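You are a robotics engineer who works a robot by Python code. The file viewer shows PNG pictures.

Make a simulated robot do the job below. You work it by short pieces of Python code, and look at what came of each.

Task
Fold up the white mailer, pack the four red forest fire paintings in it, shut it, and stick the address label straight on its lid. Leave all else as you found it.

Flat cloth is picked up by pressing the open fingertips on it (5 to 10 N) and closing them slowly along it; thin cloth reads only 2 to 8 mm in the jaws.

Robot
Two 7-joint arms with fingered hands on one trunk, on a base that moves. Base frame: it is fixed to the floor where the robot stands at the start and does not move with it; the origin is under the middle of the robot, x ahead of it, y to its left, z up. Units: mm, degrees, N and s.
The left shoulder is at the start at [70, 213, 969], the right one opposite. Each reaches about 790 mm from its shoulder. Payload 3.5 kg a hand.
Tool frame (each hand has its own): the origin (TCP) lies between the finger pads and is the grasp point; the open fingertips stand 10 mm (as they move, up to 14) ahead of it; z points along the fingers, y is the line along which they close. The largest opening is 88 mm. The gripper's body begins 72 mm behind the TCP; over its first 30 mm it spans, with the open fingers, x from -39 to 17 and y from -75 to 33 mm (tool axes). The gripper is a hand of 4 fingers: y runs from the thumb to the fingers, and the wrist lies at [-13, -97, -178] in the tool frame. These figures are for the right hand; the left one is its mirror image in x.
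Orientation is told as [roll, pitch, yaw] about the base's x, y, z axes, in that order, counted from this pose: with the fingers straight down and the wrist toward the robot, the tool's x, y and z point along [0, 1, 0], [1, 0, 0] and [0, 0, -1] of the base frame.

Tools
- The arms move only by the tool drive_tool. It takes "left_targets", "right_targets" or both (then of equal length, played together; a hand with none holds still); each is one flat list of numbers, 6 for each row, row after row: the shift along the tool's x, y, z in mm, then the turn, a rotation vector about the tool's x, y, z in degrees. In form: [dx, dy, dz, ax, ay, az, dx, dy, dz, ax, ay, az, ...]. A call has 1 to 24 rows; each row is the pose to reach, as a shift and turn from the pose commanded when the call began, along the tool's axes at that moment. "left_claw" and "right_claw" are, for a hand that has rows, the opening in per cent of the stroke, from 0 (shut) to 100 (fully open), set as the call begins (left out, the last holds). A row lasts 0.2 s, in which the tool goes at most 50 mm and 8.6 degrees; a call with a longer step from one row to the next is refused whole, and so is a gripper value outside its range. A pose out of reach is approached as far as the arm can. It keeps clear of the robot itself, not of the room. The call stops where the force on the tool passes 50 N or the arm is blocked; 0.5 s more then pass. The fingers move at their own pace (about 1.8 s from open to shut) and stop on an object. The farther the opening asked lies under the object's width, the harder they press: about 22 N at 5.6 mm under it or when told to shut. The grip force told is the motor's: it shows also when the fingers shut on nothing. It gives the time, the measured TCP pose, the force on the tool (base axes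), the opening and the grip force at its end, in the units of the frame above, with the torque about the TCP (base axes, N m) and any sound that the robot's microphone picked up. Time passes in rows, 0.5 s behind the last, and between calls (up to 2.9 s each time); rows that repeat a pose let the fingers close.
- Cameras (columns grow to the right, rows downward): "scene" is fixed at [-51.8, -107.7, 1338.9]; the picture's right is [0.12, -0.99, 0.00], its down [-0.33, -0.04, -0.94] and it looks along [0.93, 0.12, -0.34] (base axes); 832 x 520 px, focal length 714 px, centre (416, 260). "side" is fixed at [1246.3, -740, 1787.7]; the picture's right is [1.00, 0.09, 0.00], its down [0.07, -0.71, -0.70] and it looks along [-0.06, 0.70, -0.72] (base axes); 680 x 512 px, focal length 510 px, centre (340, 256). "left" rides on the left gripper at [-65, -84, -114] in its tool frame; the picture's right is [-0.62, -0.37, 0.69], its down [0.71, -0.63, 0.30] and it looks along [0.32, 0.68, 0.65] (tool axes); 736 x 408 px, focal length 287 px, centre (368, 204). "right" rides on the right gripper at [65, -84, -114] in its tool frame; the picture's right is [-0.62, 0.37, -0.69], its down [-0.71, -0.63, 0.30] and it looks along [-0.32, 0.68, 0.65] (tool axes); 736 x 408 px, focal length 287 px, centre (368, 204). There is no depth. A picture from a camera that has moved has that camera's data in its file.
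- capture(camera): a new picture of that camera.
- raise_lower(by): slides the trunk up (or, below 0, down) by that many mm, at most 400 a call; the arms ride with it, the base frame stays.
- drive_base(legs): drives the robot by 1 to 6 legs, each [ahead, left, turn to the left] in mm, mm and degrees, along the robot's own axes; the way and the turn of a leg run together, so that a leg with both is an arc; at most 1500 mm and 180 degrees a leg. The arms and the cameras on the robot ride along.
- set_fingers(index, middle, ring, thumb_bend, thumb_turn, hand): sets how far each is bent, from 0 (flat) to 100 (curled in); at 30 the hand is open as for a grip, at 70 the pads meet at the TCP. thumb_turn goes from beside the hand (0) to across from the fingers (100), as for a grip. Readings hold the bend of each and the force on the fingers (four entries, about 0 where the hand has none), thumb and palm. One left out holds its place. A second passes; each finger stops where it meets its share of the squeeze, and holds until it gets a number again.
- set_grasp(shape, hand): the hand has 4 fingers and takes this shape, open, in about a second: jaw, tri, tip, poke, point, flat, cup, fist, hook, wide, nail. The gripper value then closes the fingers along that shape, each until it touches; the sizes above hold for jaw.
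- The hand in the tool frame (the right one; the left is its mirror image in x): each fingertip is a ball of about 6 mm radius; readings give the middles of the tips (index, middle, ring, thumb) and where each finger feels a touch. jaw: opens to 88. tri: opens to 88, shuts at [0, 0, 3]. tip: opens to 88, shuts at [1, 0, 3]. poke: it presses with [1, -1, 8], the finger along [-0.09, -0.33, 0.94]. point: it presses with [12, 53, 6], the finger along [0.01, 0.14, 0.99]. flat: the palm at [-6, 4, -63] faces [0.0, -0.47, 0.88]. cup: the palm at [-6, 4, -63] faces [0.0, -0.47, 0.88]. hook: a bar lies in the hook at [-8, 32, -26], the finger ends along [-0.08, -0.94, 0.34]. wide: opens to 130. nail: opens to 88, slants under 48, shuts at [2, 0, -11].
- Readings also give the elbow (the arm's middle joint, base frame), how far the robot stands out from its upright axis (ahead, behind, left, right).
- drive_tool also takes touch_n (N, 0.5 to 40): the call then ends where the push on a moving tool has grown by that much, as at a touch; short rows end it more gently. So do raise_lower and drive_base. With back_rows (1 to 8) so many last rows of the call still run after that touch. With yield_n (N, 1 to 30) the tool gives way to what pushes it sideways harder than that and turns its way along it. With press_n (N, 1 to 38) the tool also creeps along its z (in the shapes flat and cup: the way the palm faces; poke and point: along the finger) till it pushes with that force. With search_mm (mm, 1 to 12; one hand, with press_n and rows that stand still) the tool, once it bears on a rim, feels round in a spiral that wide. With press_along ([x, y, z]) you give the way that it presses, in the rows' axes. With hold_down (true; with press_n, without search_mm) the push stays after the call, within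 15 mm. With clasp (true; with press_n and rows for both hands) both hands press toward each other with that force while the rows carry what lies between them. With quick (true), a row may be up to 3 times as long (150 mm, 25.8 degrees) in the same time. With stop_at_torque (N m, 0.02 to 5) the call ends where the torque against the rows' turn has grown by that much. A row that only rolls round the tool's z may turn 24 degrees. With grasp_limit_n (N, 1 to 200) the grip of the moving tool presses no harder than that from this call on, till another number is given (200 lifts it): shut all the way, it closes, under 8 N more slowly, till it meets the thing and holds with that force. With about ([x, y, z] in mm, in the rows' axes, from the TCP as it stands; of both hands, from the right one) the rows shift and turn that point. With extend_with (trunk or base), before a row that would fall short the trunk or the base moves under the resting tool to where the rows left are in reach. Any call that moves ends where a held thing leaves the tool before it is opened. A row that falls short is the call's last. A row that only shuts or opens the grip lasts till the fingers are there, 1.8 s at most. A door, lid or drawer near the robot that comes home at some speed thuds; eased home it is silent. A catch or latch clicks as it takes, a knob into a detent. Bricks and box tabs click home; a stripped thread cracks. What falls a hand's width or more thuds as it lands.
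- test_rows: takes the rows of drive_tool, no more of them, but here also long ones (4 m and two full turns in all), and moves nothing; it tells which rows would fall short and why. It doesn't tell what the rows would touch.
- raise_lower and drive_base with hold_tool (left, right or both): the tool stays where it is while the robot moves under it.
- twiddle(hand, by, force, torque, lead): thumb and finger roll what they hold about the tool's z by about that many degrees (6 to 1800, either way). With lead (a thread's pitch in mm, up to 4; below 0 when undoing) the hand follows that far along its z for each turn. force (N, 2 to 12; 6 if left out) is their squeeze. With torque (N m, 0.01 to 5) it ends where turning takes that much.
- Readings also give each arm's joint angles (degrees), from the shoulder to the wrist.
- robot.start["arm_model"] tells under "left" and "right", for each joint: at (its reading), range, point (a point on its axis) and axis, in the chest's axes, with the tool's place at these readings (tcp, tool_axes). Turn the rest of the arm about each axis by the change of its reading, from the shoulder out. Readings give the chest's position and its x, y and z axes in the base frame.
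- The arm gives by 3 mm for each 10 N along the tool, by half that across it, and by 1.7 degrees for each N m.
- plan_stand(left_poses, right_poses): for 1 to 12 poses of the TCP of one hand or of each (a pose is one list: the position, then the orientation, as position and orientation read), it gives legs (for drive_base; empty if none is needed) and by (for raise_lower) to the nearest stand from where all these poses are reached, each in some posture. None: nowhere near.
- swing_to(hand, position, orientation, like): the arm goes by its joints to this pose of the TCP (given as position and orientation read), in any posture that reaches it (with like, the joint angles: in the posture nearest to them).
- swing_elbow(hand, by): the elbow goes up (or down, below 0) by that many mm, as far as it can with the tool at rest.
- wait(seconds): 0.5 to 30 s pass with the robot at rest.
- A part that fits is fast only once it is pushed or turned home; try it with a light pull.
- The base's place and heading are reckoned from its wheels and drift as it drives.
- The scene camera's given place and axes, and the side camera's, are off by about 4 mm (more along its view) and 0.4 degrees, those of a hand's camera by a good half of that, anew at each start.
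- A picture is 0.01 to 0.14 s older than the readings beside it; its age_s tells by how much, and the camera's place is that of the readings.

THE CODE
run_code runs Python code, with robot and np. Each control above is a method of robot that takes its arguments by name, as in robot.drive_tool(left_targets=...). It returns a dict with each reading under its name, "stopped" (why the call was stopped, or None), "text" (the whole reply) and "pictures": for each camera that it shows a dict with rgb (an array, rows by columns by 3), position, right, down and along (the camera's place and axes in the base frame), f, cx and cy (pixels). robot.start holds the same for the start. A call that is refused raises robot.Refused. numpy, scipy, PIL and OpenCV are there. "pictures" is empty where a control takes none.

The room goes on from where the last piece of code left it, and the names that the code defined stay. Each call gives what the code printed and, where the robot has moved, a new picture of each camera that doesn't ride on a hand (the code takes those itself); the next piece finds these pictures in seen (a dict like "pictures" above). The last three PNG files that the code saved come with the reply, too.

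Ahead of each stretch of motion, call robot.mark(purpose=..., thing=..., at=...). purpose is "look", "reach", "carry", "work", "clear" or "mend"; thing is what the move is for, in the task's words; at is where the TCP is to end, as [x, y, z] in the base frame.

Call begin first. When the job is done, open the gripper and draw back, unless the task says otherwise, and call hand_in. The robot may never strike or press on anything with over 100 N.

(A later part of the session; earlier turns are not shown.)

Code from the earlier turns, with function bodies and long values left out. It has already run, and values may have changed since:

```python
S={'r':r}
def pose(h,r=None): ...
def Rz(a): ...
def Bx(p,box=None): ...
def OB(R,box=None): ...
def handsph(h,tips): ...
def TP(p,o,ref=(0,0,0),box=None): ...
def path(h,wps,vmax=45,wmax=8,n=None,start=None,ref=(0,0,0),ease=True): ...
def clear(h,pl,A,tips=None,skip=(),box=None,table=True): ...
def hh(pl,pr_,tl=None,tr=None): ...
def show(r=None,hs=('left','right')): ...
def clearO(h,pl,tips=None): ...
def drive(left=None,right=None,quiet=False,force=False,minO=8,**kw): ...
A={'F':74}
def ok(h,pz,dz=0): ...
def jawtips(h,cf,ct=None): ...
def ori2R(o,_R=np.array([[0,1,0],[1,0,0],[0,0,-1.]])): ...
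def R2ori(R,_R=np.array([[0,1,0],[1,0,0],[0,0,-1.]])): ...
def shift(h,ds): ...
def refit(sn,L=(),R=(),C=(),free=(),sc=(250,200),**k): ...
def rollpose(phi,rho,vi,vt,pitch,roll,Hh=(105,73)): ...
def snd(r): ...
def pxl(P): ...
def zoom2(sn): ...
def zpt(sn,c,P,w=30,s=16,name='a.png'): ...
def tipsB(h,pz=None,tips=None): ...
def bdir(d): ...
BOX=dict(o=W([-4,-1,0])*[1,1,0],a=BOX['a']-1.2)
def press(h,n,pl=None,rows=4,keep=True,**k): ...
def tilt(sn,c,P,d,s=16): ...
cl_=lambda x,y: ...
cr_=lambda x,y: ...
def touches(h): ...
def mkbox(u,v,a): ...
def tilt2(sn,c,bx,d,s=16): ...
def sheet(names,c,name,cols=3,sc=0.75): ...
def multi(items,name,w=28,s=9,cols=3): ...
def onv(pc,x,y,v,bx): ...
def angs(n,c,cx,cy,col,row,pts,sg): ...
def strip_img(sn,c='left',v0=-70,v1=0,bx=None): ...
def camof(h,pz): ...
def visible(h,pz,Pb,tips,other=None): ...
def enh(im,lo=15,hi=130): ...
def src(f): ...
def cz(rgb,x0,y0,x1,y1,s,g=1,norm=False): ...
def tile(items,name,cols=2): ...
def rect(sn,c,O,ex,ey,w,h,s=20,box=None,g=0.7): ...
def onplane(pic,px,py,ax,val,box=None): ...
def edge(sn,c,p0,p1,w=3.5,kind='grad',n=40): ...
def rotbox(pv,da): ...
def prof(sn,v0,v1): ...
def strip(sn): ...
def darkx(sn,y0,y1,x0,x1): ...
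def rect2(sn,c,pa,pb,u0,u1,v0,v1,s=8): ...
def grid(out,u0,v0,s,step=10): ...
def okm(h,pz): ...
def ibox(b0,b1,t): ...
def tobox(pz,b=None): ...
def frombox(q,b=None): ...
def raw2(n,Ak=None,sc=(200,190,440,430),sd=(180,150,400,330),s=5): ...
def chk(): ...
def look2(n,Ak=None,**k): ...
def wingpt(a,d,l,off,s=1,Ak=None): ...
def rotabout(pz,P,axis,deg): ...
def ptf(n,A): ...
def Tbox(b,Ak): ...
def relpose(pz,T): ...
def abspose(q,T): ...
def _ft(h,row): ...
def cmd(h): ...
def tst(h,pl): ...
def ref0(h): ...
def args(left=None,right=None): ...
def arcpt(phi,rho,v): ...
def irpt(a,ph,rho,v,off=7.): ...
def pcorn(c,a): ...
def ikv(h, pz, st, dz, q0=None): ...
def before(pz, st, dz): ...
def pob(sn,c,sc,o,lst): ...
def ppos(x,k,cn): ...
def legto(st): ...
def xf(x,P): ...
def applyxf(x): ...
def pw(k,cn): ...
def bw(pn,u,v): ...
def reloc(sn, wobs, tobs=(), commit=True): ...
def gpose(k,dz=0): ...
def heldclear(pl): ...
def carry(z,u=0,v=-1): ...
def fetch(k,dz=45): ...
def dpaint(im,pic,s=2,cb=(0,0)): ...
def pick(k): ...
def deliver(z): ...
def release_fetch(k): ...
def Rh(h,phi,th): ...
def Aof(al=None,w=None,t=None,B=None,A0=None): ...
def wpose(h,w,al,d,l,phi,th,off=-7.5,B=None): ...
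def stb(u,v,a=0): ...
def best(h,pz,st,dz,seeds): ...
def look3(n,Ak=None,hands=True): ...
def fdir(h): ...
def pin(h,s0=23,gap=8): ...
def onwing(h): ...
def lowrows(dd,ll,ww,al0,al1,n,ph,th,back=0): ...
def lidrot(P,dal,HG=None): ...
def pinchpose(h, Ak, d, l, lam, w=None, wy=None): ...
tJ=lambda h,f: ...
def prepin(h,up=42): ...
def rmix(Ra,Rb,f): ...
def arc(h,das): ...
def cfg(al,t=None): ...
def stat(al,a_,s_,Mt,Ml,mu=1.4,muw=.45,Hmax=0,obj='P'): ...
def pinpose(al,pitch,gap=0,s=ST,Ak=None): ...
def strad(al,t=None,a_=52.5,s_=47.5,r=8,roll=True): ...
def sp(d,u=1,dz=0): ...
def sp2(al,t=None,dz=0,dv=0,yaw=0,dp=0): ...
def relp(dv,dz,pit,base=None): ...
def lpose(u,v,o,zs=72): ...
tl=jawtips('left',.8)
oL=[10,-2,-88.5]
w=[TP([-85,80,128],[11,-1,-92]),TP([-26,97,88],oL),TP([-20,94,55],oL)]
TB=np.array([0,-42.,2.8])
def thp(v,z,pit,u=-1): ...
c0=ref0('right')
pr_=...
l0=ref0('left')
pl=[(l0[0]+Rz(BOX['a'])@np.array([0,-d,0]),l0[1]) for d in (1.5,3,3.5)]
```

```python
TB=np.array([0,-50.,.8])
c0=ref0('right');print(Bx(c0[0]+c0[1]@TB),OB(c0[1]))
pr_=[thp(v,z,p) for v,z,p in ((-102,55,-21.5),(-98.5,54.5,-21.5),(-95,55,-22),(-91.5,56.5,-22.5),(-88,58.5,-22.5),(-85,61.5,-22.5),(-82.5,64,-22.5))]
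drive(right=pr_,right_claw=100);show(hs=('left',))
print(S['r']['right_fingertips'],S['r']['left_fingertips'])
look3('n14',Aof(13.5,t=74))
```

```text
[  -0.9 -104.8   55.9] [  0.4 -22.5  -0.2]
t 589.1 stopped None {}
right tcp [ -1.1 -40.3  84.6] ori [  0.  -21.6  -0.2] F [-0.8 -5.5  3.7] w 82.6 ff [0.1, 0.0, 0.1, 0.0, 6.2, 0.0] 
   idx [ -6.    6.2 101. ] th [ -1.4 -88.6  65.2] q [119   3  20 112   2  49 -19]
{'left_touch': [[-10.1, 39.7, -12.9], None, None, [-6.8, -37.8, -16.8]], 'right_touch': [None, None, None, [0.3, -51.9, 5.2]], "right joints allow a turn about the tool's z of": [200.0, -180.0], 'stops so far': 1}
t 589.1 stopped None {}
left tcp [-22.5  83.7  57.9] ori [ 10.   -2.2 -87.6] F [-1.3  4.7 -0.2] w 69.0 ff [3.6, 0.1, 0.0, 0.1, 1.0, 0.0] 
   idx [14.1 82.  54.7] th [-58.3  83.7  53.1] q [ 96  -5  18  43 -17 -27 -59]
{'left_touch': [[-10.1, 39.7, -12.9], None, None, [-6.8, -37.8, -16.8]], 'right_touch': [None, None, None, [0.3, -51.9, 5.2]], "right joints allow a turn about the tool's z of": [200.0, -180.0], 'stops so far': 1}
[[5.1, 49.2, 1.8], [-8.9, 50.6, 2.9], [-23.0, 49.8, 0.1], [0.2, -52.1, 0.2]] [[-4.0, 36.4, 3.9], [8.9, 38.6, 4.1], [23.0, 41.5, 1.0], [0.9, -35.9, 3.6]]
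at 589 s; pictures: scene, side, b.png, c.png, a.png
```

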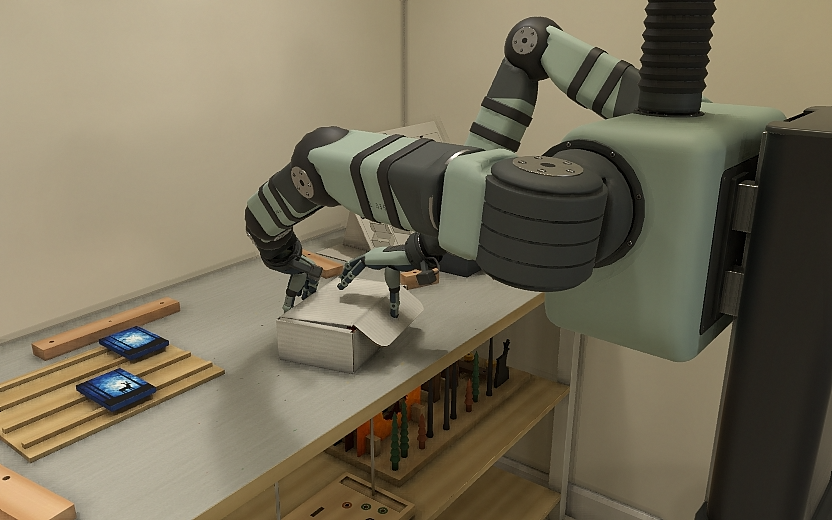

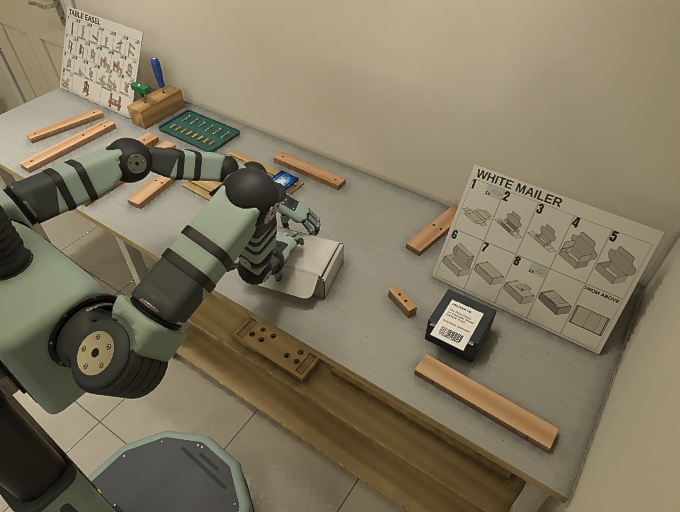

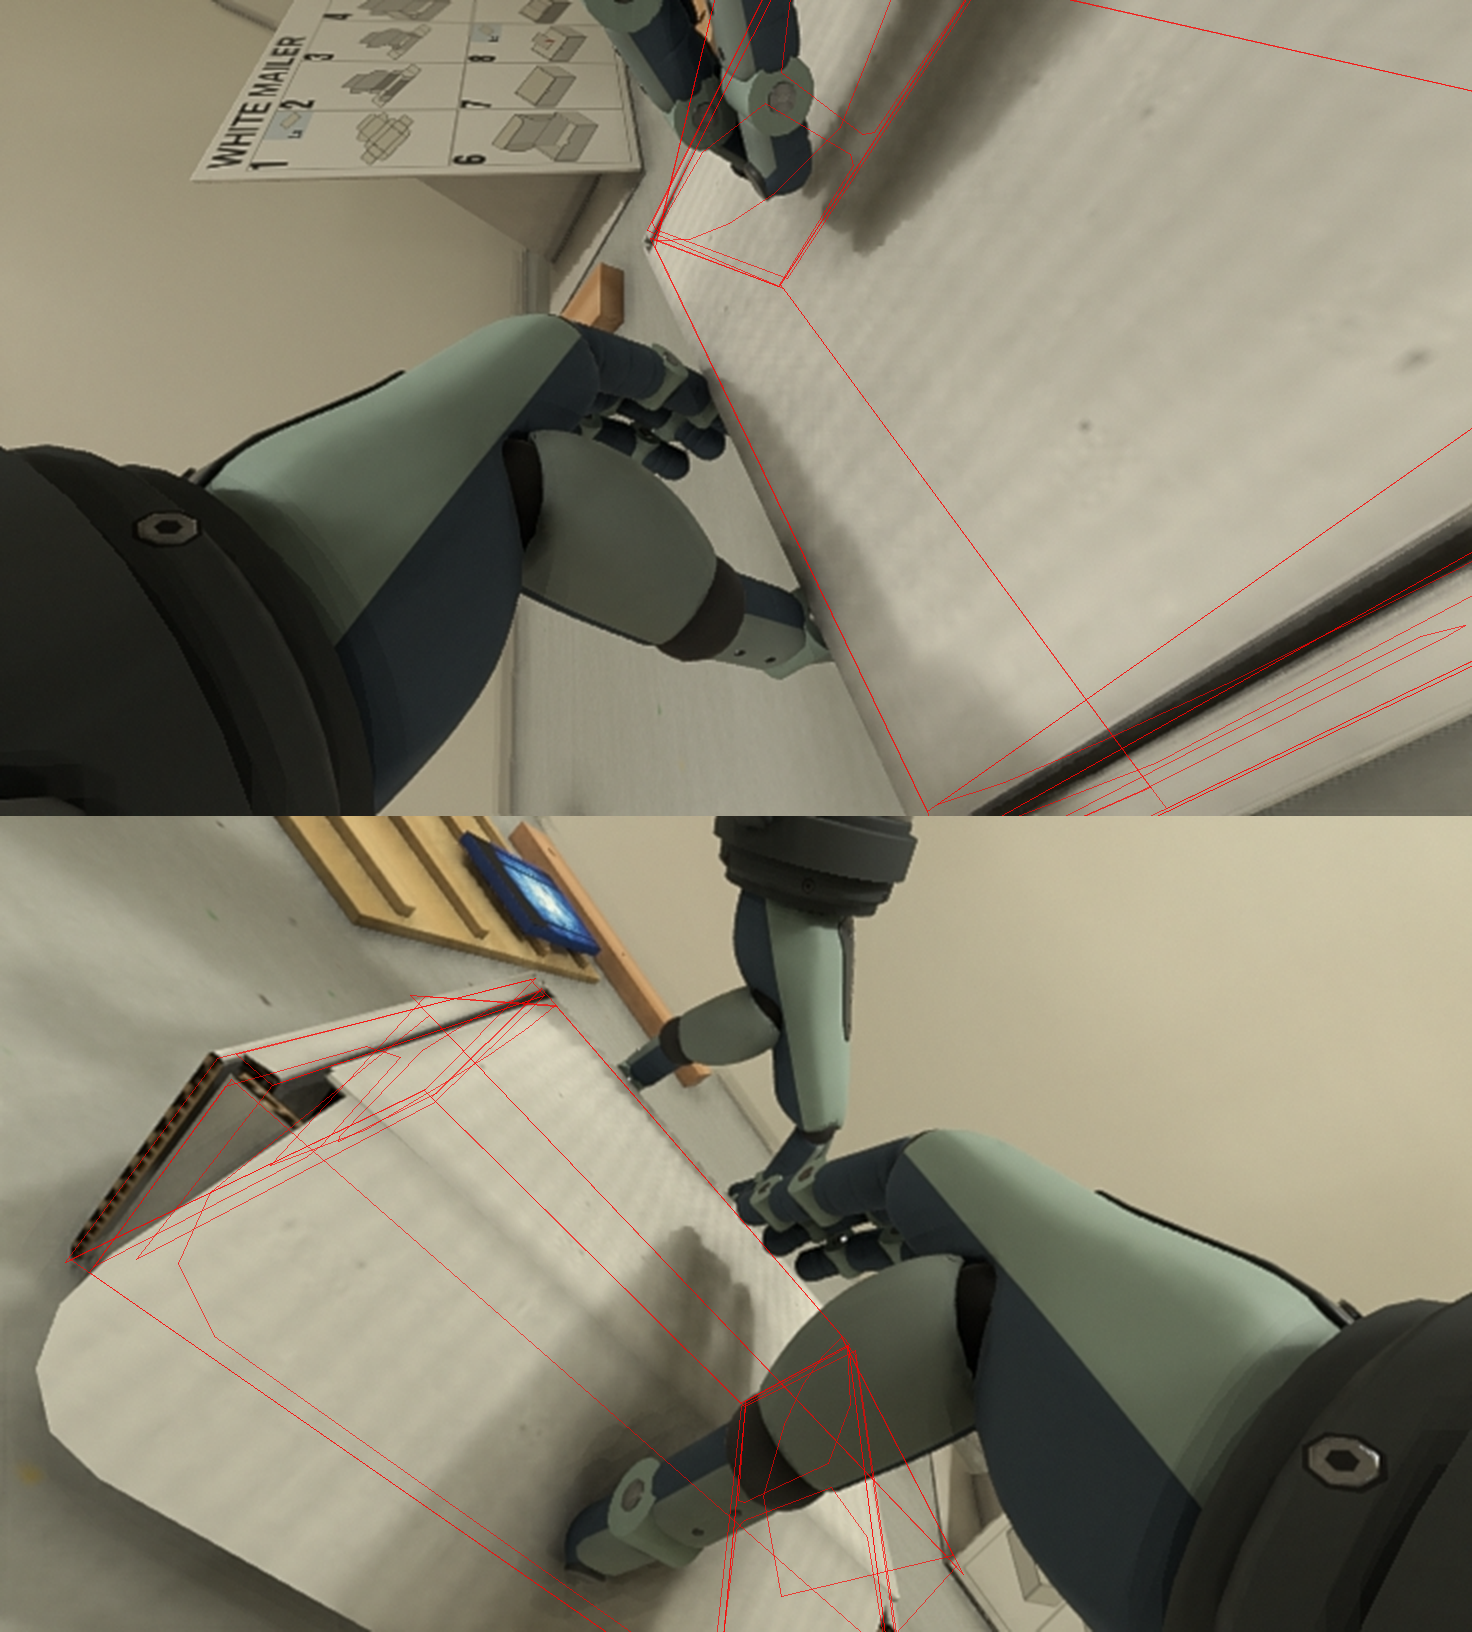

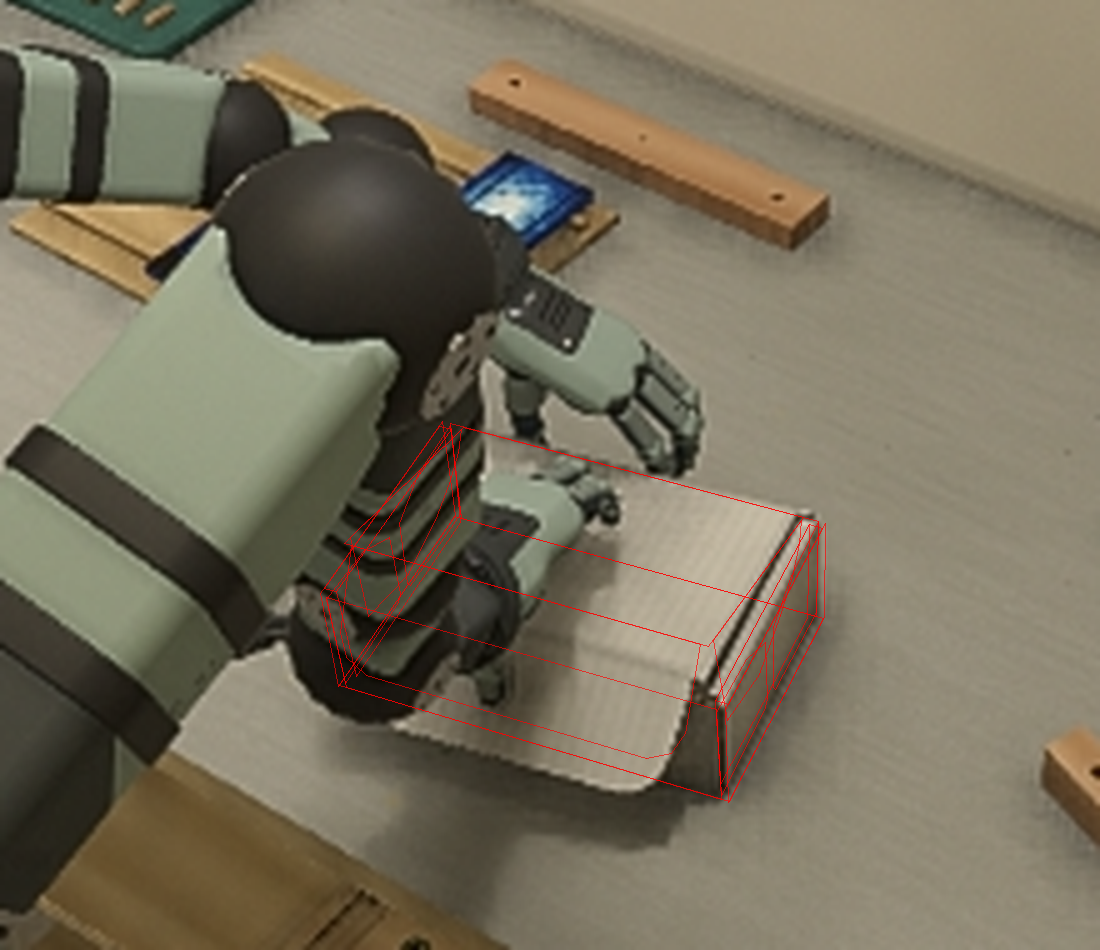

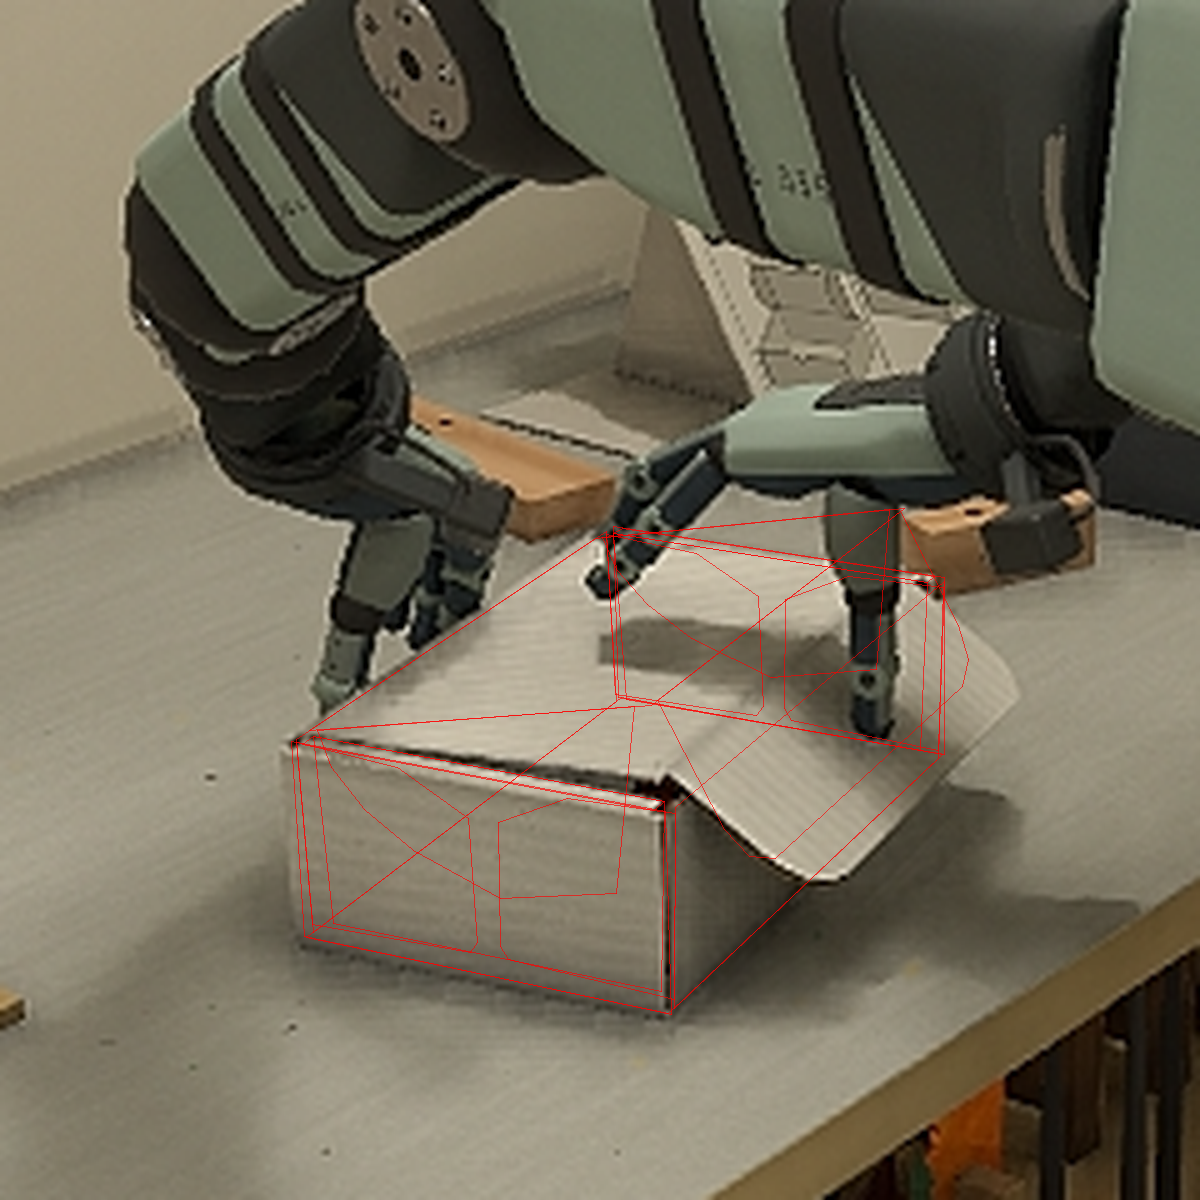

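```python
robot.mark(purpose='mend',thing='tuck flap of the mailer lid',at=thp(-104,56,-4)[0].tolist())
S['r']=robot.set_fingers(index=0,middle=0,ring=0,hand='right');show(hs=('right',));print(S['r']['right_fingertips'])
c0=ref0('right');print(Bx(c0[0]+c0[1]@TB),OB(c0[1]))
tr_=S['r']['right_fingertips']
for p in (-8,-4,0):
    z=thp(-103.5,56,p);print(p,[Bx(z[0]+z[1]@np.array(t_)).round() for t_ in tr_],clear('right',[z],Aof(5,t=42),tr_,skip=('th','thT')),hh([pose('left')],[z,thp(-83,60,p-6)]))
```

```text
t 590.4 stopped None {}
right tcp [ -1.  -40.2  84.9] ori [ -0.  -21.5  -0.2] F [-0.2 -6.   4.2] w 93.9 ff [0.0, 0.0, 0.0, 0.1, 6.7, 0.0] 
   idx [ -7.2  13.3 107.1] th [ -0.7 -86.5  66. ] q [119   3  20 112   2  49 -19]
{'left_mean force': [0.56, 4.37, 0.35], 'left_touch': [[-11.0, 39.3, -13.5], None, None, [-7.1, -39.6, -16.4]], 'right_mean force': [-2.12, -6.15, 4.11], 'right_touch': [None, None, None, [0.2, -50.2, 4.5]], 'stops so far': 1}
[[6.4, 58.0, -1.1], [-9.4, 80.9, -10.9], [-26.6, 81.1, -20.5], [-0.4, -50.0, 0.6]]
[ -1.5 -82.7  63.7] [  0.  -22.5   0. ]
-8 [array([-7.,  3., 73.]), array([ 8., 24., 86.]), array([26., 23., 95.]), array([  -1., -104.,   56.])] [(-4, 'idxT', 'lid')] [(36, 'idx', 'midT'), (17, 'idx', 'midT')]
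-4 [array([-7.,  4., 65.]), array([ 8., 26., 77.]), array([26., 26., 86.]), array([  -1., -104.,   56.])] [(-6, 'idx', 'lid')] [(37, 'idx', 'midT'), (16, 'idx', 'midT')]
0 [array([-7.,  4., 58.]), array([ 8., 27., 68.]), array([26., 28., 77.]), array([  -1., -104.,   56.])] [(-7, 'mid', 'lid')] [(37, 'idx', 'ringT'), (16, 'idx', 'midT')]
at 590 s; pictures: scene, side
```

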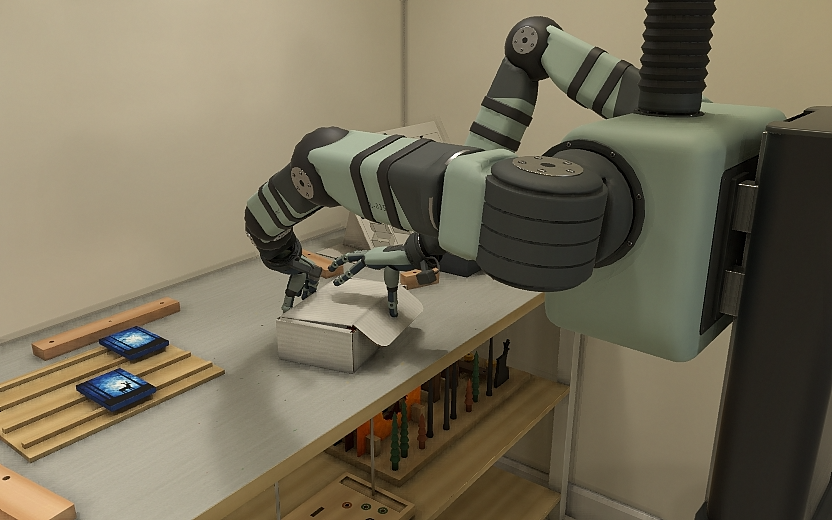

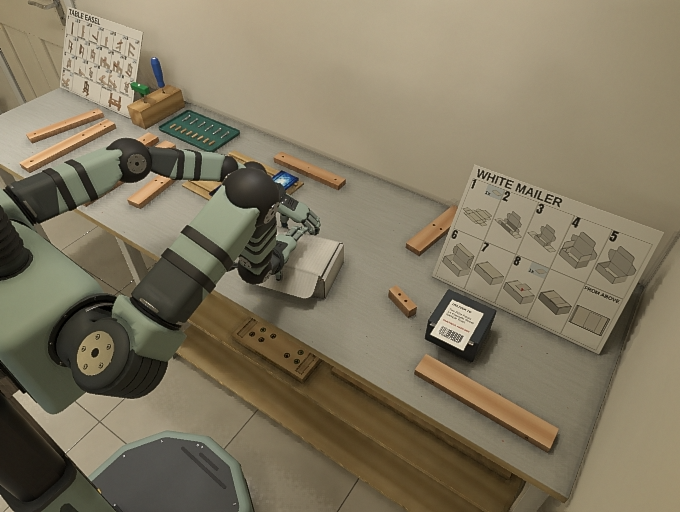

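```python
pr_=[thp(v,z,-22) for v,z in ((-88,63),(-94,60.5),(-100,57.5),(-103.5,55.5))]
drive(right=pr_);show(hs=('left',));print(S['r']['right_fingertips'],[ (k,v) for k,v in S['r'].items() if 'bend' in k])
look3('n15',Aof(5,t=42))
```

```text
t 591.7 stopped None {}
right tcp [  0.9 -57.7  78.3] ori [  0.3 -21.9  -0.4] F [ 0.3 -0.8 10. ] w 92.4 ff [0.1, 0.0, 0.0, 0.0, 8.1, 0.0] 
   idx [ -6.    2.4 111. ] th [  0.6 -91.5  60.8] q [119   3  18 116  -1  52 -21]
{'left_touch': [[-10.0, 38.2, -14.6], None, None, [-6.5, -39.7, -17.5]], 'right_touch': [None, None, None, [-0.1, -37.7, 8.3]], "right joints allow a turn about the tool's z of": [10.0, -160.0], 'stops so far': 1}
t 591.7 stopped None {}
left tcp [-22.8  83.4  57.1] ori [  9.9  -2.2 -87.9] F [-0.6  2.1  1.4] w 70.7 ff [2.1, 0.0, 0.1, 0.1, 0.8, 0.0] 
   idx [16.6 81.3 54. ] th [-61.8  82.4  52.6] q [ 96  -5  18  43 -17 -27 -59]
{'left_touch': [[-10.0, 38.2, -14.6], None, None, [-6.5, -39.7, -17.5]], 'right_touch': [None, None, None, [-0.1, -37.7, 8.3]], "right joints allow a turn about the tool's z of": [10.0, -160.0], 'stops so far': 1}
[[7.3, 67.9, -7.9], [-9.1, 89.1, -16.4], [-26.6, 81.1, -20.5], [0.1, -37.9, 3.6]] [('left_bend', [39.0, 39.0, 38.0, 38.0, 99.0]), ('right_bend', [12.0, 0.0, 1.0, 32.0, 99.0])]
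at 592 s; pictures: scene, side, b.png, c.png, a.png
```

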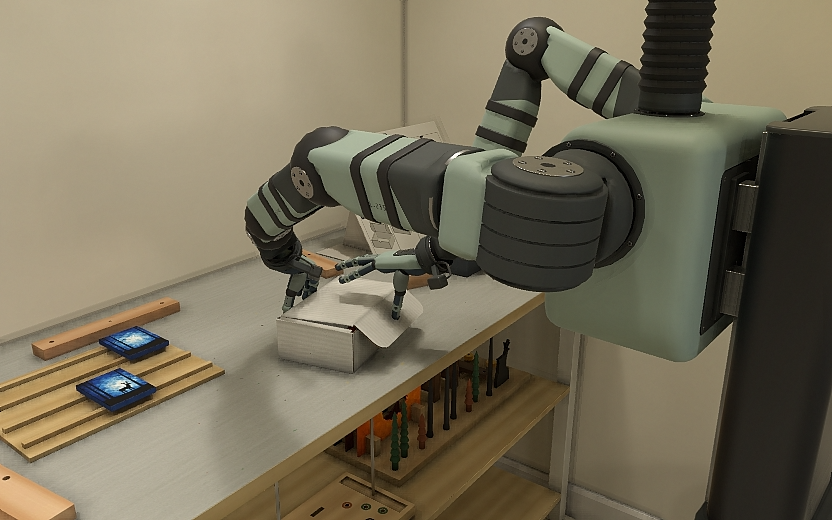

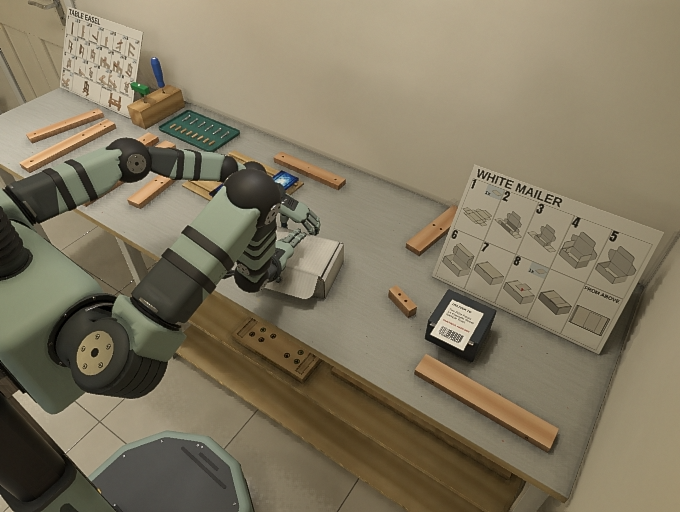

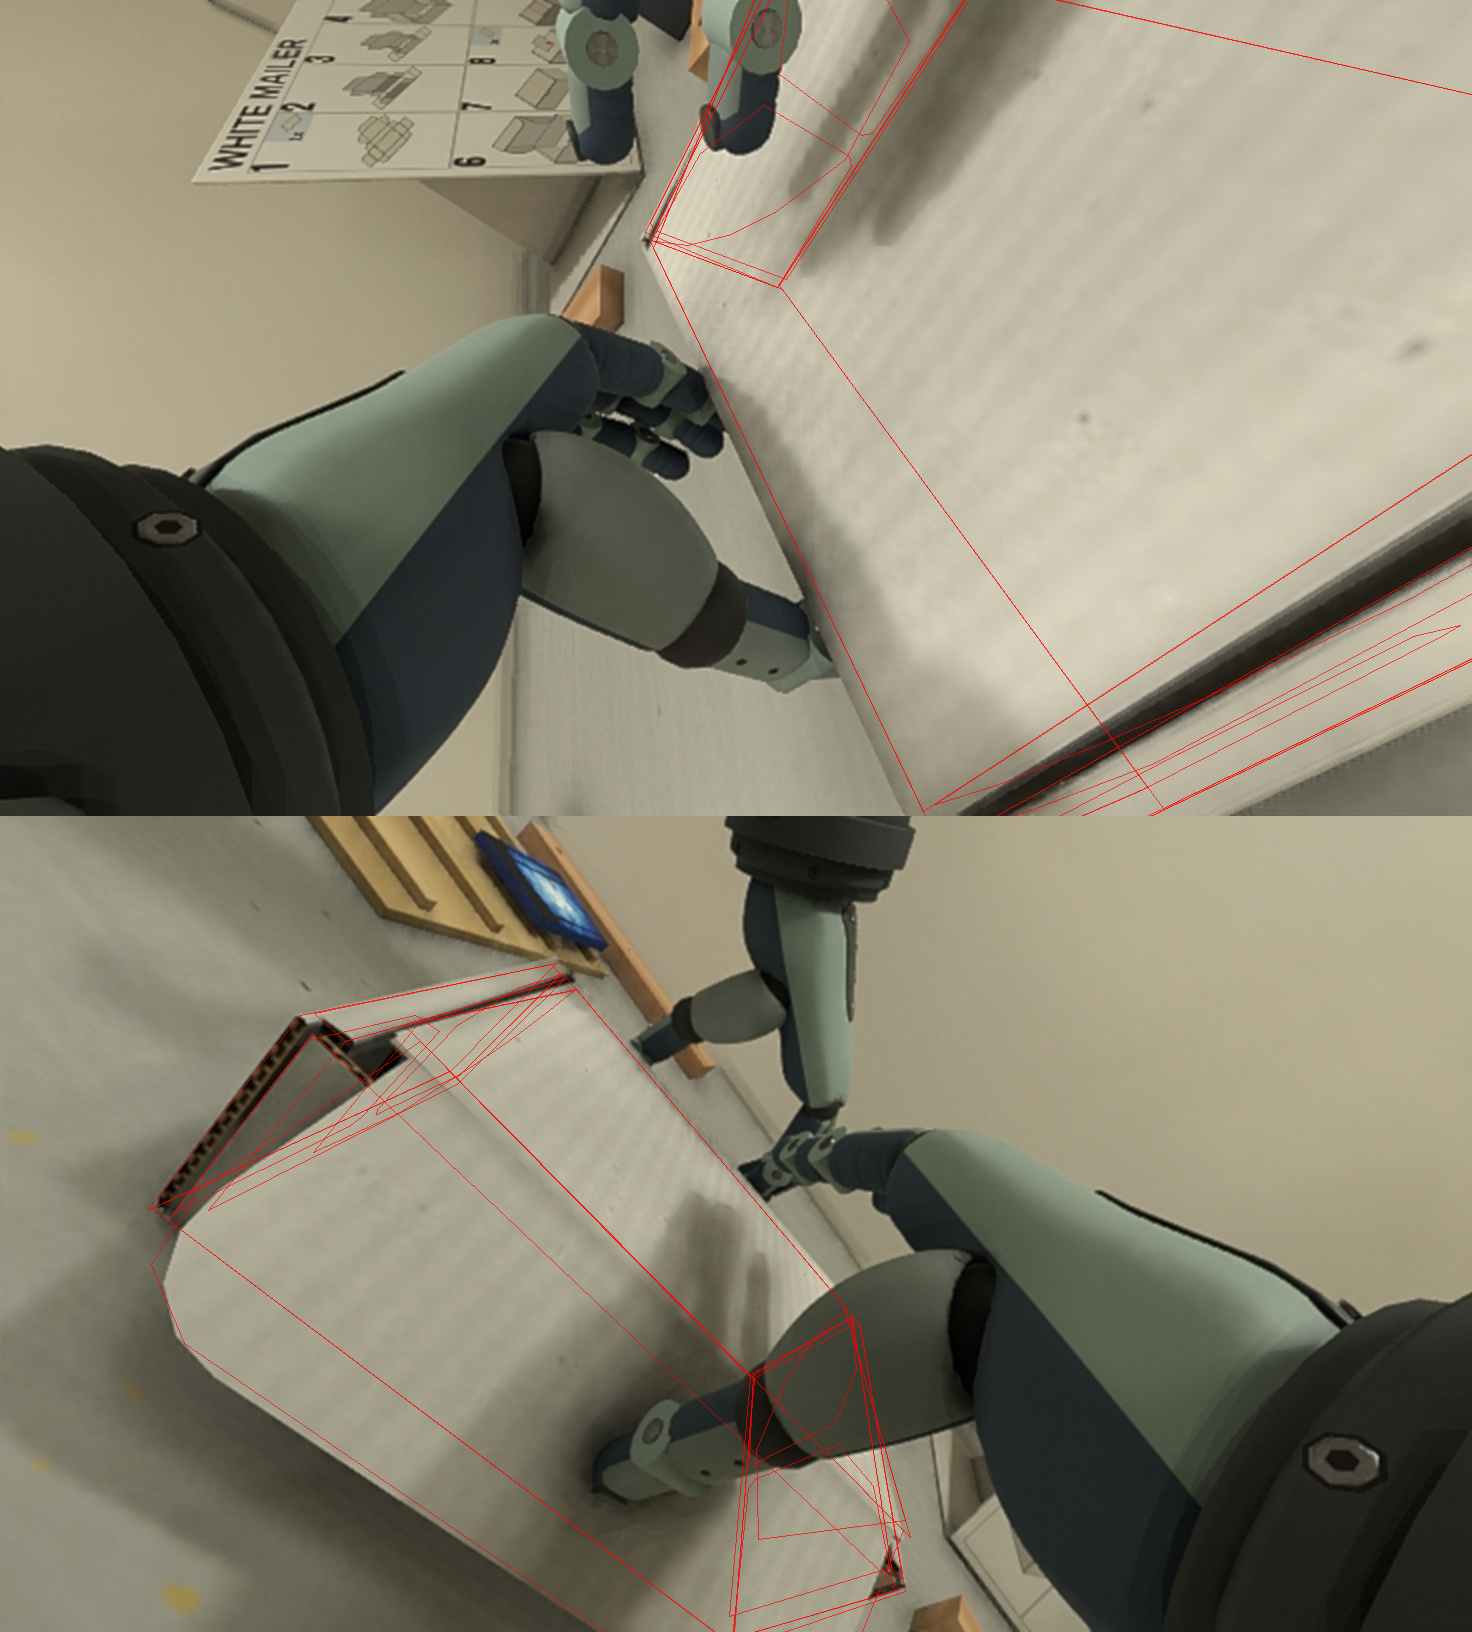

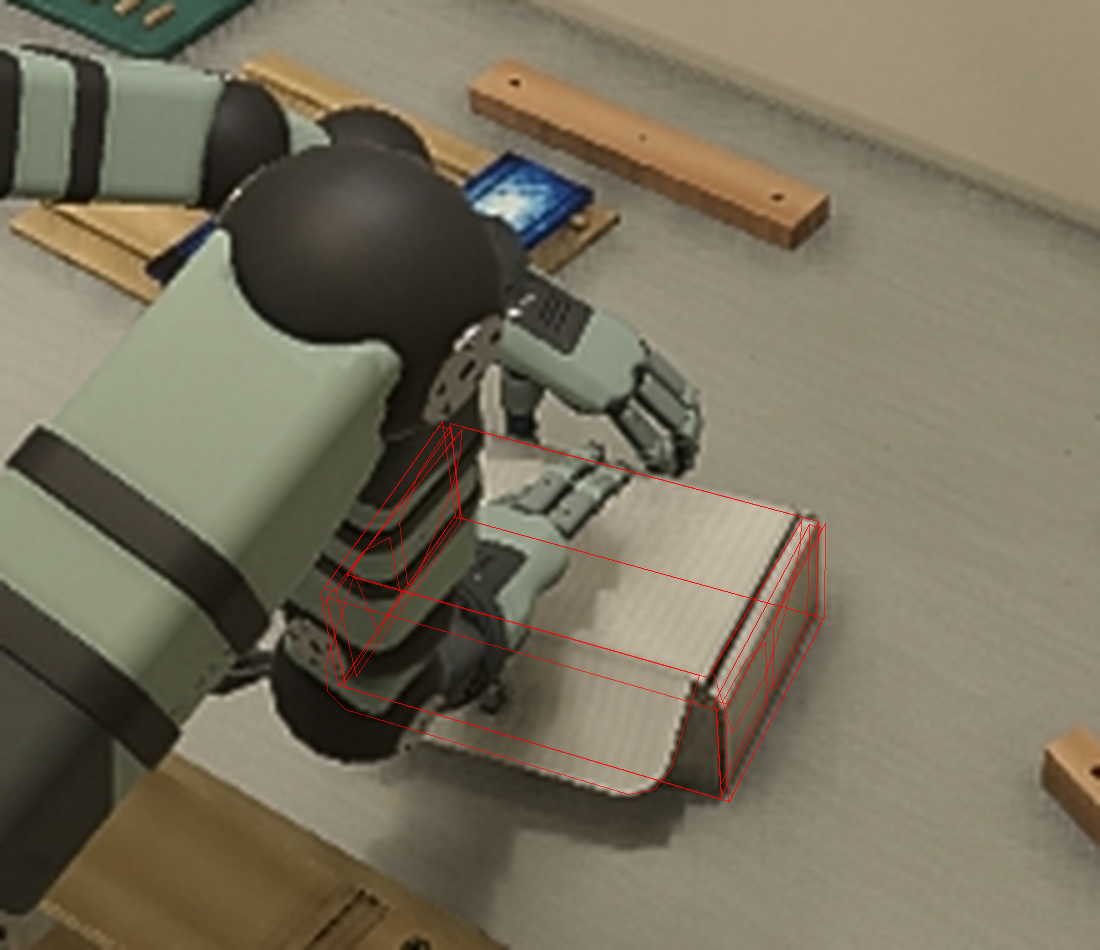

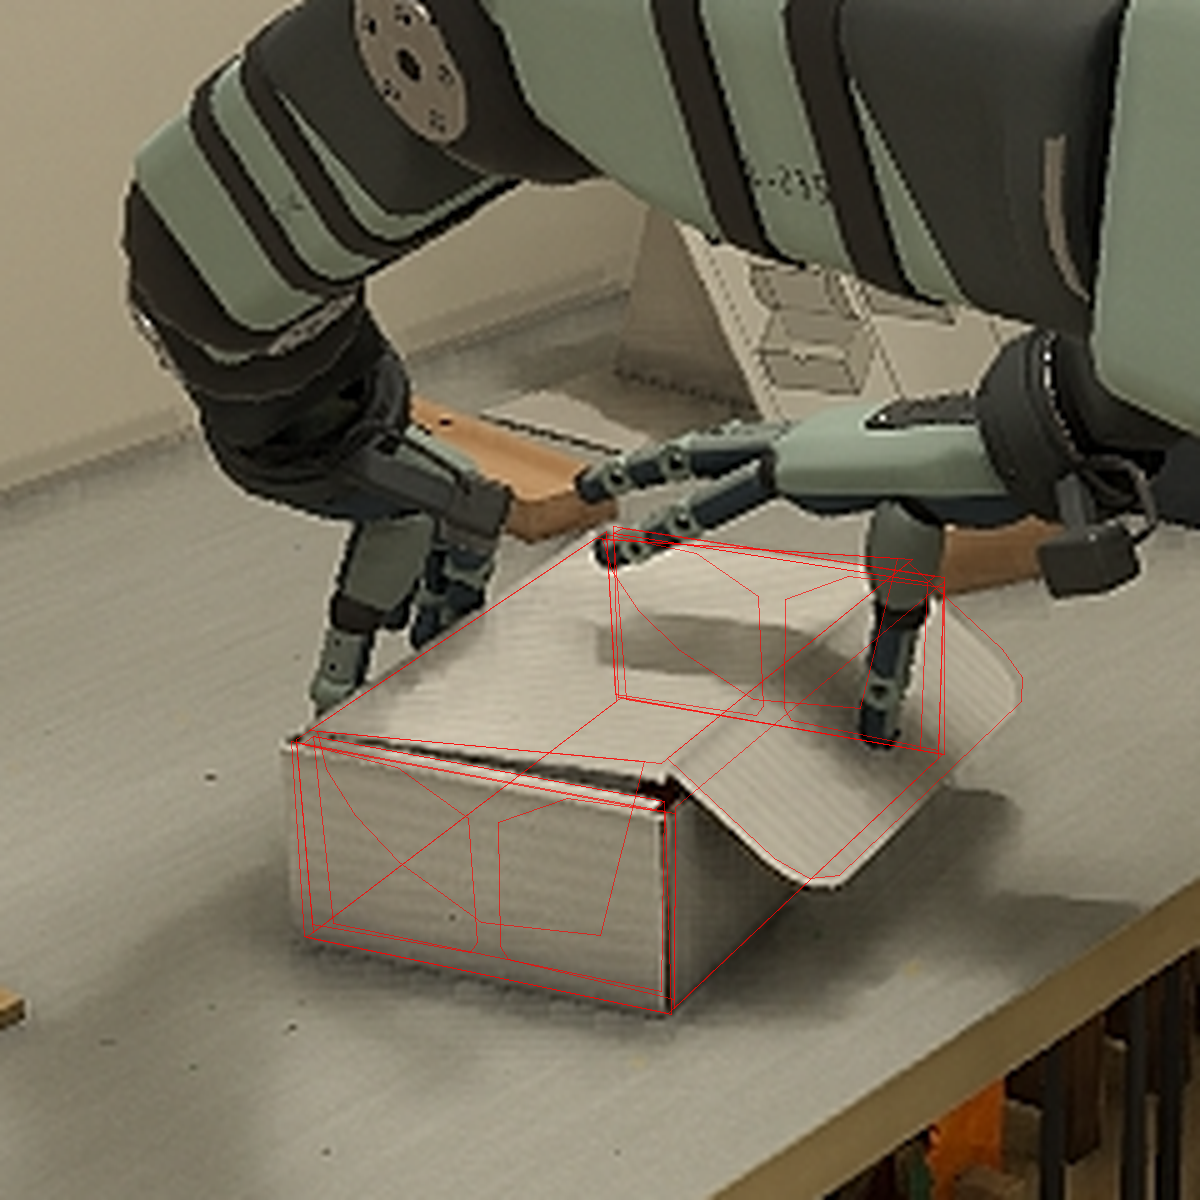

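```python
tr_=S['r']['right_fingertips'];trf=[[11,82.5,-22.5]]+tr_[1:3]+[[0,-50,.8]];tr2=tr_[:3]+[[0,-50,.8]]
for al in (5,7,8,10,13,16,20,24,27):
    d=strad(al,a_=45,s_=38,r=7);print(al,round(d['t']),d['T'].round(1))
for (v,z,p,al) in ((-91,59,-7,5),(-85,59,-7,7),(-80,61,-8,10),(-76,66,-10,13),(-76,66,-16,13)):
    zz=thp(v,z,p,u=0);print(v,z,p,clear('right',[zz],Aof(al,t=55),tr2,skip=('th','thT')),hh([pose('left')],[zz],tr=tr2),hh([pose('left')],[zz],tr=trf))
print([Bx(pose('left')[0]+pose('left')[1]@c).round() for n,c in zip(*handsph('left',S['r']['left_fingertips'])[:2]) if n.startswith('idx')])
```

```text
5 41 [-93.1  65.6]
7 54 [-88.6  64.5]
8 59 [-86.6  65. ]
10 67 [-83.4  67.3]
13 75 [-79.6  72.3]
16 80 [-76.6  78.2]
20 86 [-72.9  86.5]
24 90 [-69.2  95. ]
27 93 [-66.3 101.3]
-91 59 -7 [(1, 'idxT', 'lid')] [(16, 'idx', 'midT')] [(16, 'idx', 'midT')]
-85 59 -7 [(0, 'idxT', 'lid')] [(10, 'idx', 'midT')] [(10, 'idx', 'midT')]
-80 61 -8 [(3, 'idxT', 'lid')] [(5, 'idx', 'midT')] [(5, 'idx', 'midT')]
-76 66 -10 [(11, 'idxT', 'lid')] [(1, 'idx', 'midT')] [(1, 'idx', 'midT')]
-76 66 -16 [(21, 'idxT', 'lid')] [(5, 'idx', 'midT')] [(5, 'idx', 'midT')]
[array([  2.,  71., 117.]), array([  6.,  73., 107.]), array([10., 74., 98.]), array([14., 76., 88.]), array([14., 76., 88.]), array([15., 77., 80.]), array([16., 78., 73.]), array([17., 80., 65.]), array([17., 81., 54.])]
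at 592 s; pictures: none, as the robot has not moved
```

```python
def thp(v,z,pit,u=0,yaw=0): return TP([u,v,z],[0,pit,yaw],ref=TB)
rw=((-100.5,56.3,-19,-2),(-96.5,57.2,-15,-5),(-92.5,57.8,-11,-8),(-89,58,-8.5,-11),(-86,57.6,-8,-13),(-83.5,57.6,-8,-14),(-81,58.8,-8,-14),(-78.5,61,-8.5,-14))
pr_=[thp(v,z,p,yaw=y) for v,z,p,y in rw]
print([c[0] for c in hh([pose('left')],pr_,tr=tr2)],[c[0] for c in clear('right',pr_,Aof(5,t=45),tr2,skip=('th','thT'))])
robot.mark(purpose='work',thing='tuck flap of the mailer lid',at=pr_[-1][0].tolist())
drive(right=pr_);show(hs=('left',));print(S['r']['right_fingertips'],S['r']['right_bend'])
look3('n16',Aof(10,t=67))
```

```text
[33, 29, 26, 27, 27, 27, 26, 25] [21, 14, 8, 3, 2, 2, 4, 7]
t 593.8 stopped None {}
right tcp [ 10.1 -34.2  68.6] ori [ -0.1  -7.6 -14. ] F [ 0.3 -6.6  4.3] w 122.2 ff [0.1, 0.1, 0.1, 0.1, 7.8, 0.0] 
   idx [ 19.4  45.9 102.3] th [ -0.8 -84.8  62. ] q [118   1  29 103  29  28   2]
{'left_touch': [[-9.9, 40.5, -13.0], None, None, [-7.4, -40.8, -16.1]], 'right_touch': [None, None, None, [0.0, -48.2, 3.9]], "right joints allow a turn about the tool's z of": [70.0, -260.0], 'stops so far': 1}
t 593.8 stopped None {}
left tcp [-21.3  83.7  57.2] ori [  9.9  -2.1 -87.7] F [-0.3  4.6  0. ] w 69.7 ff [3.5, 0.1, 0.0, 0.2, 1.0, 0.0] 
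   idx [17.8 83.1 55.2] th [-59.1  83.9  53. ] q [ 96  -5  18  43 -17 -27 -59]
{'left_touch': [[-9.9, 40.5, -13.0], None, None, [-7.4, -40.8, -16.1]], 'right_touch': [None, None, None, [0.0, -48.2, 3.9]], "right joints allow a turn about the tool's z of": [70.0, -260.0], 'stops so far': 1}
[[10.3, 83.8, -22.9], [-9.5, 89.4, -17.5], [-26.6, 81.1, -20.5], [-1.6, -52.1, -0.3]] [0.0, 0.0, 1.0, 18.0, 100.0]
at 594 s; pictures: scene, side, b.png, c.png, a.png
```

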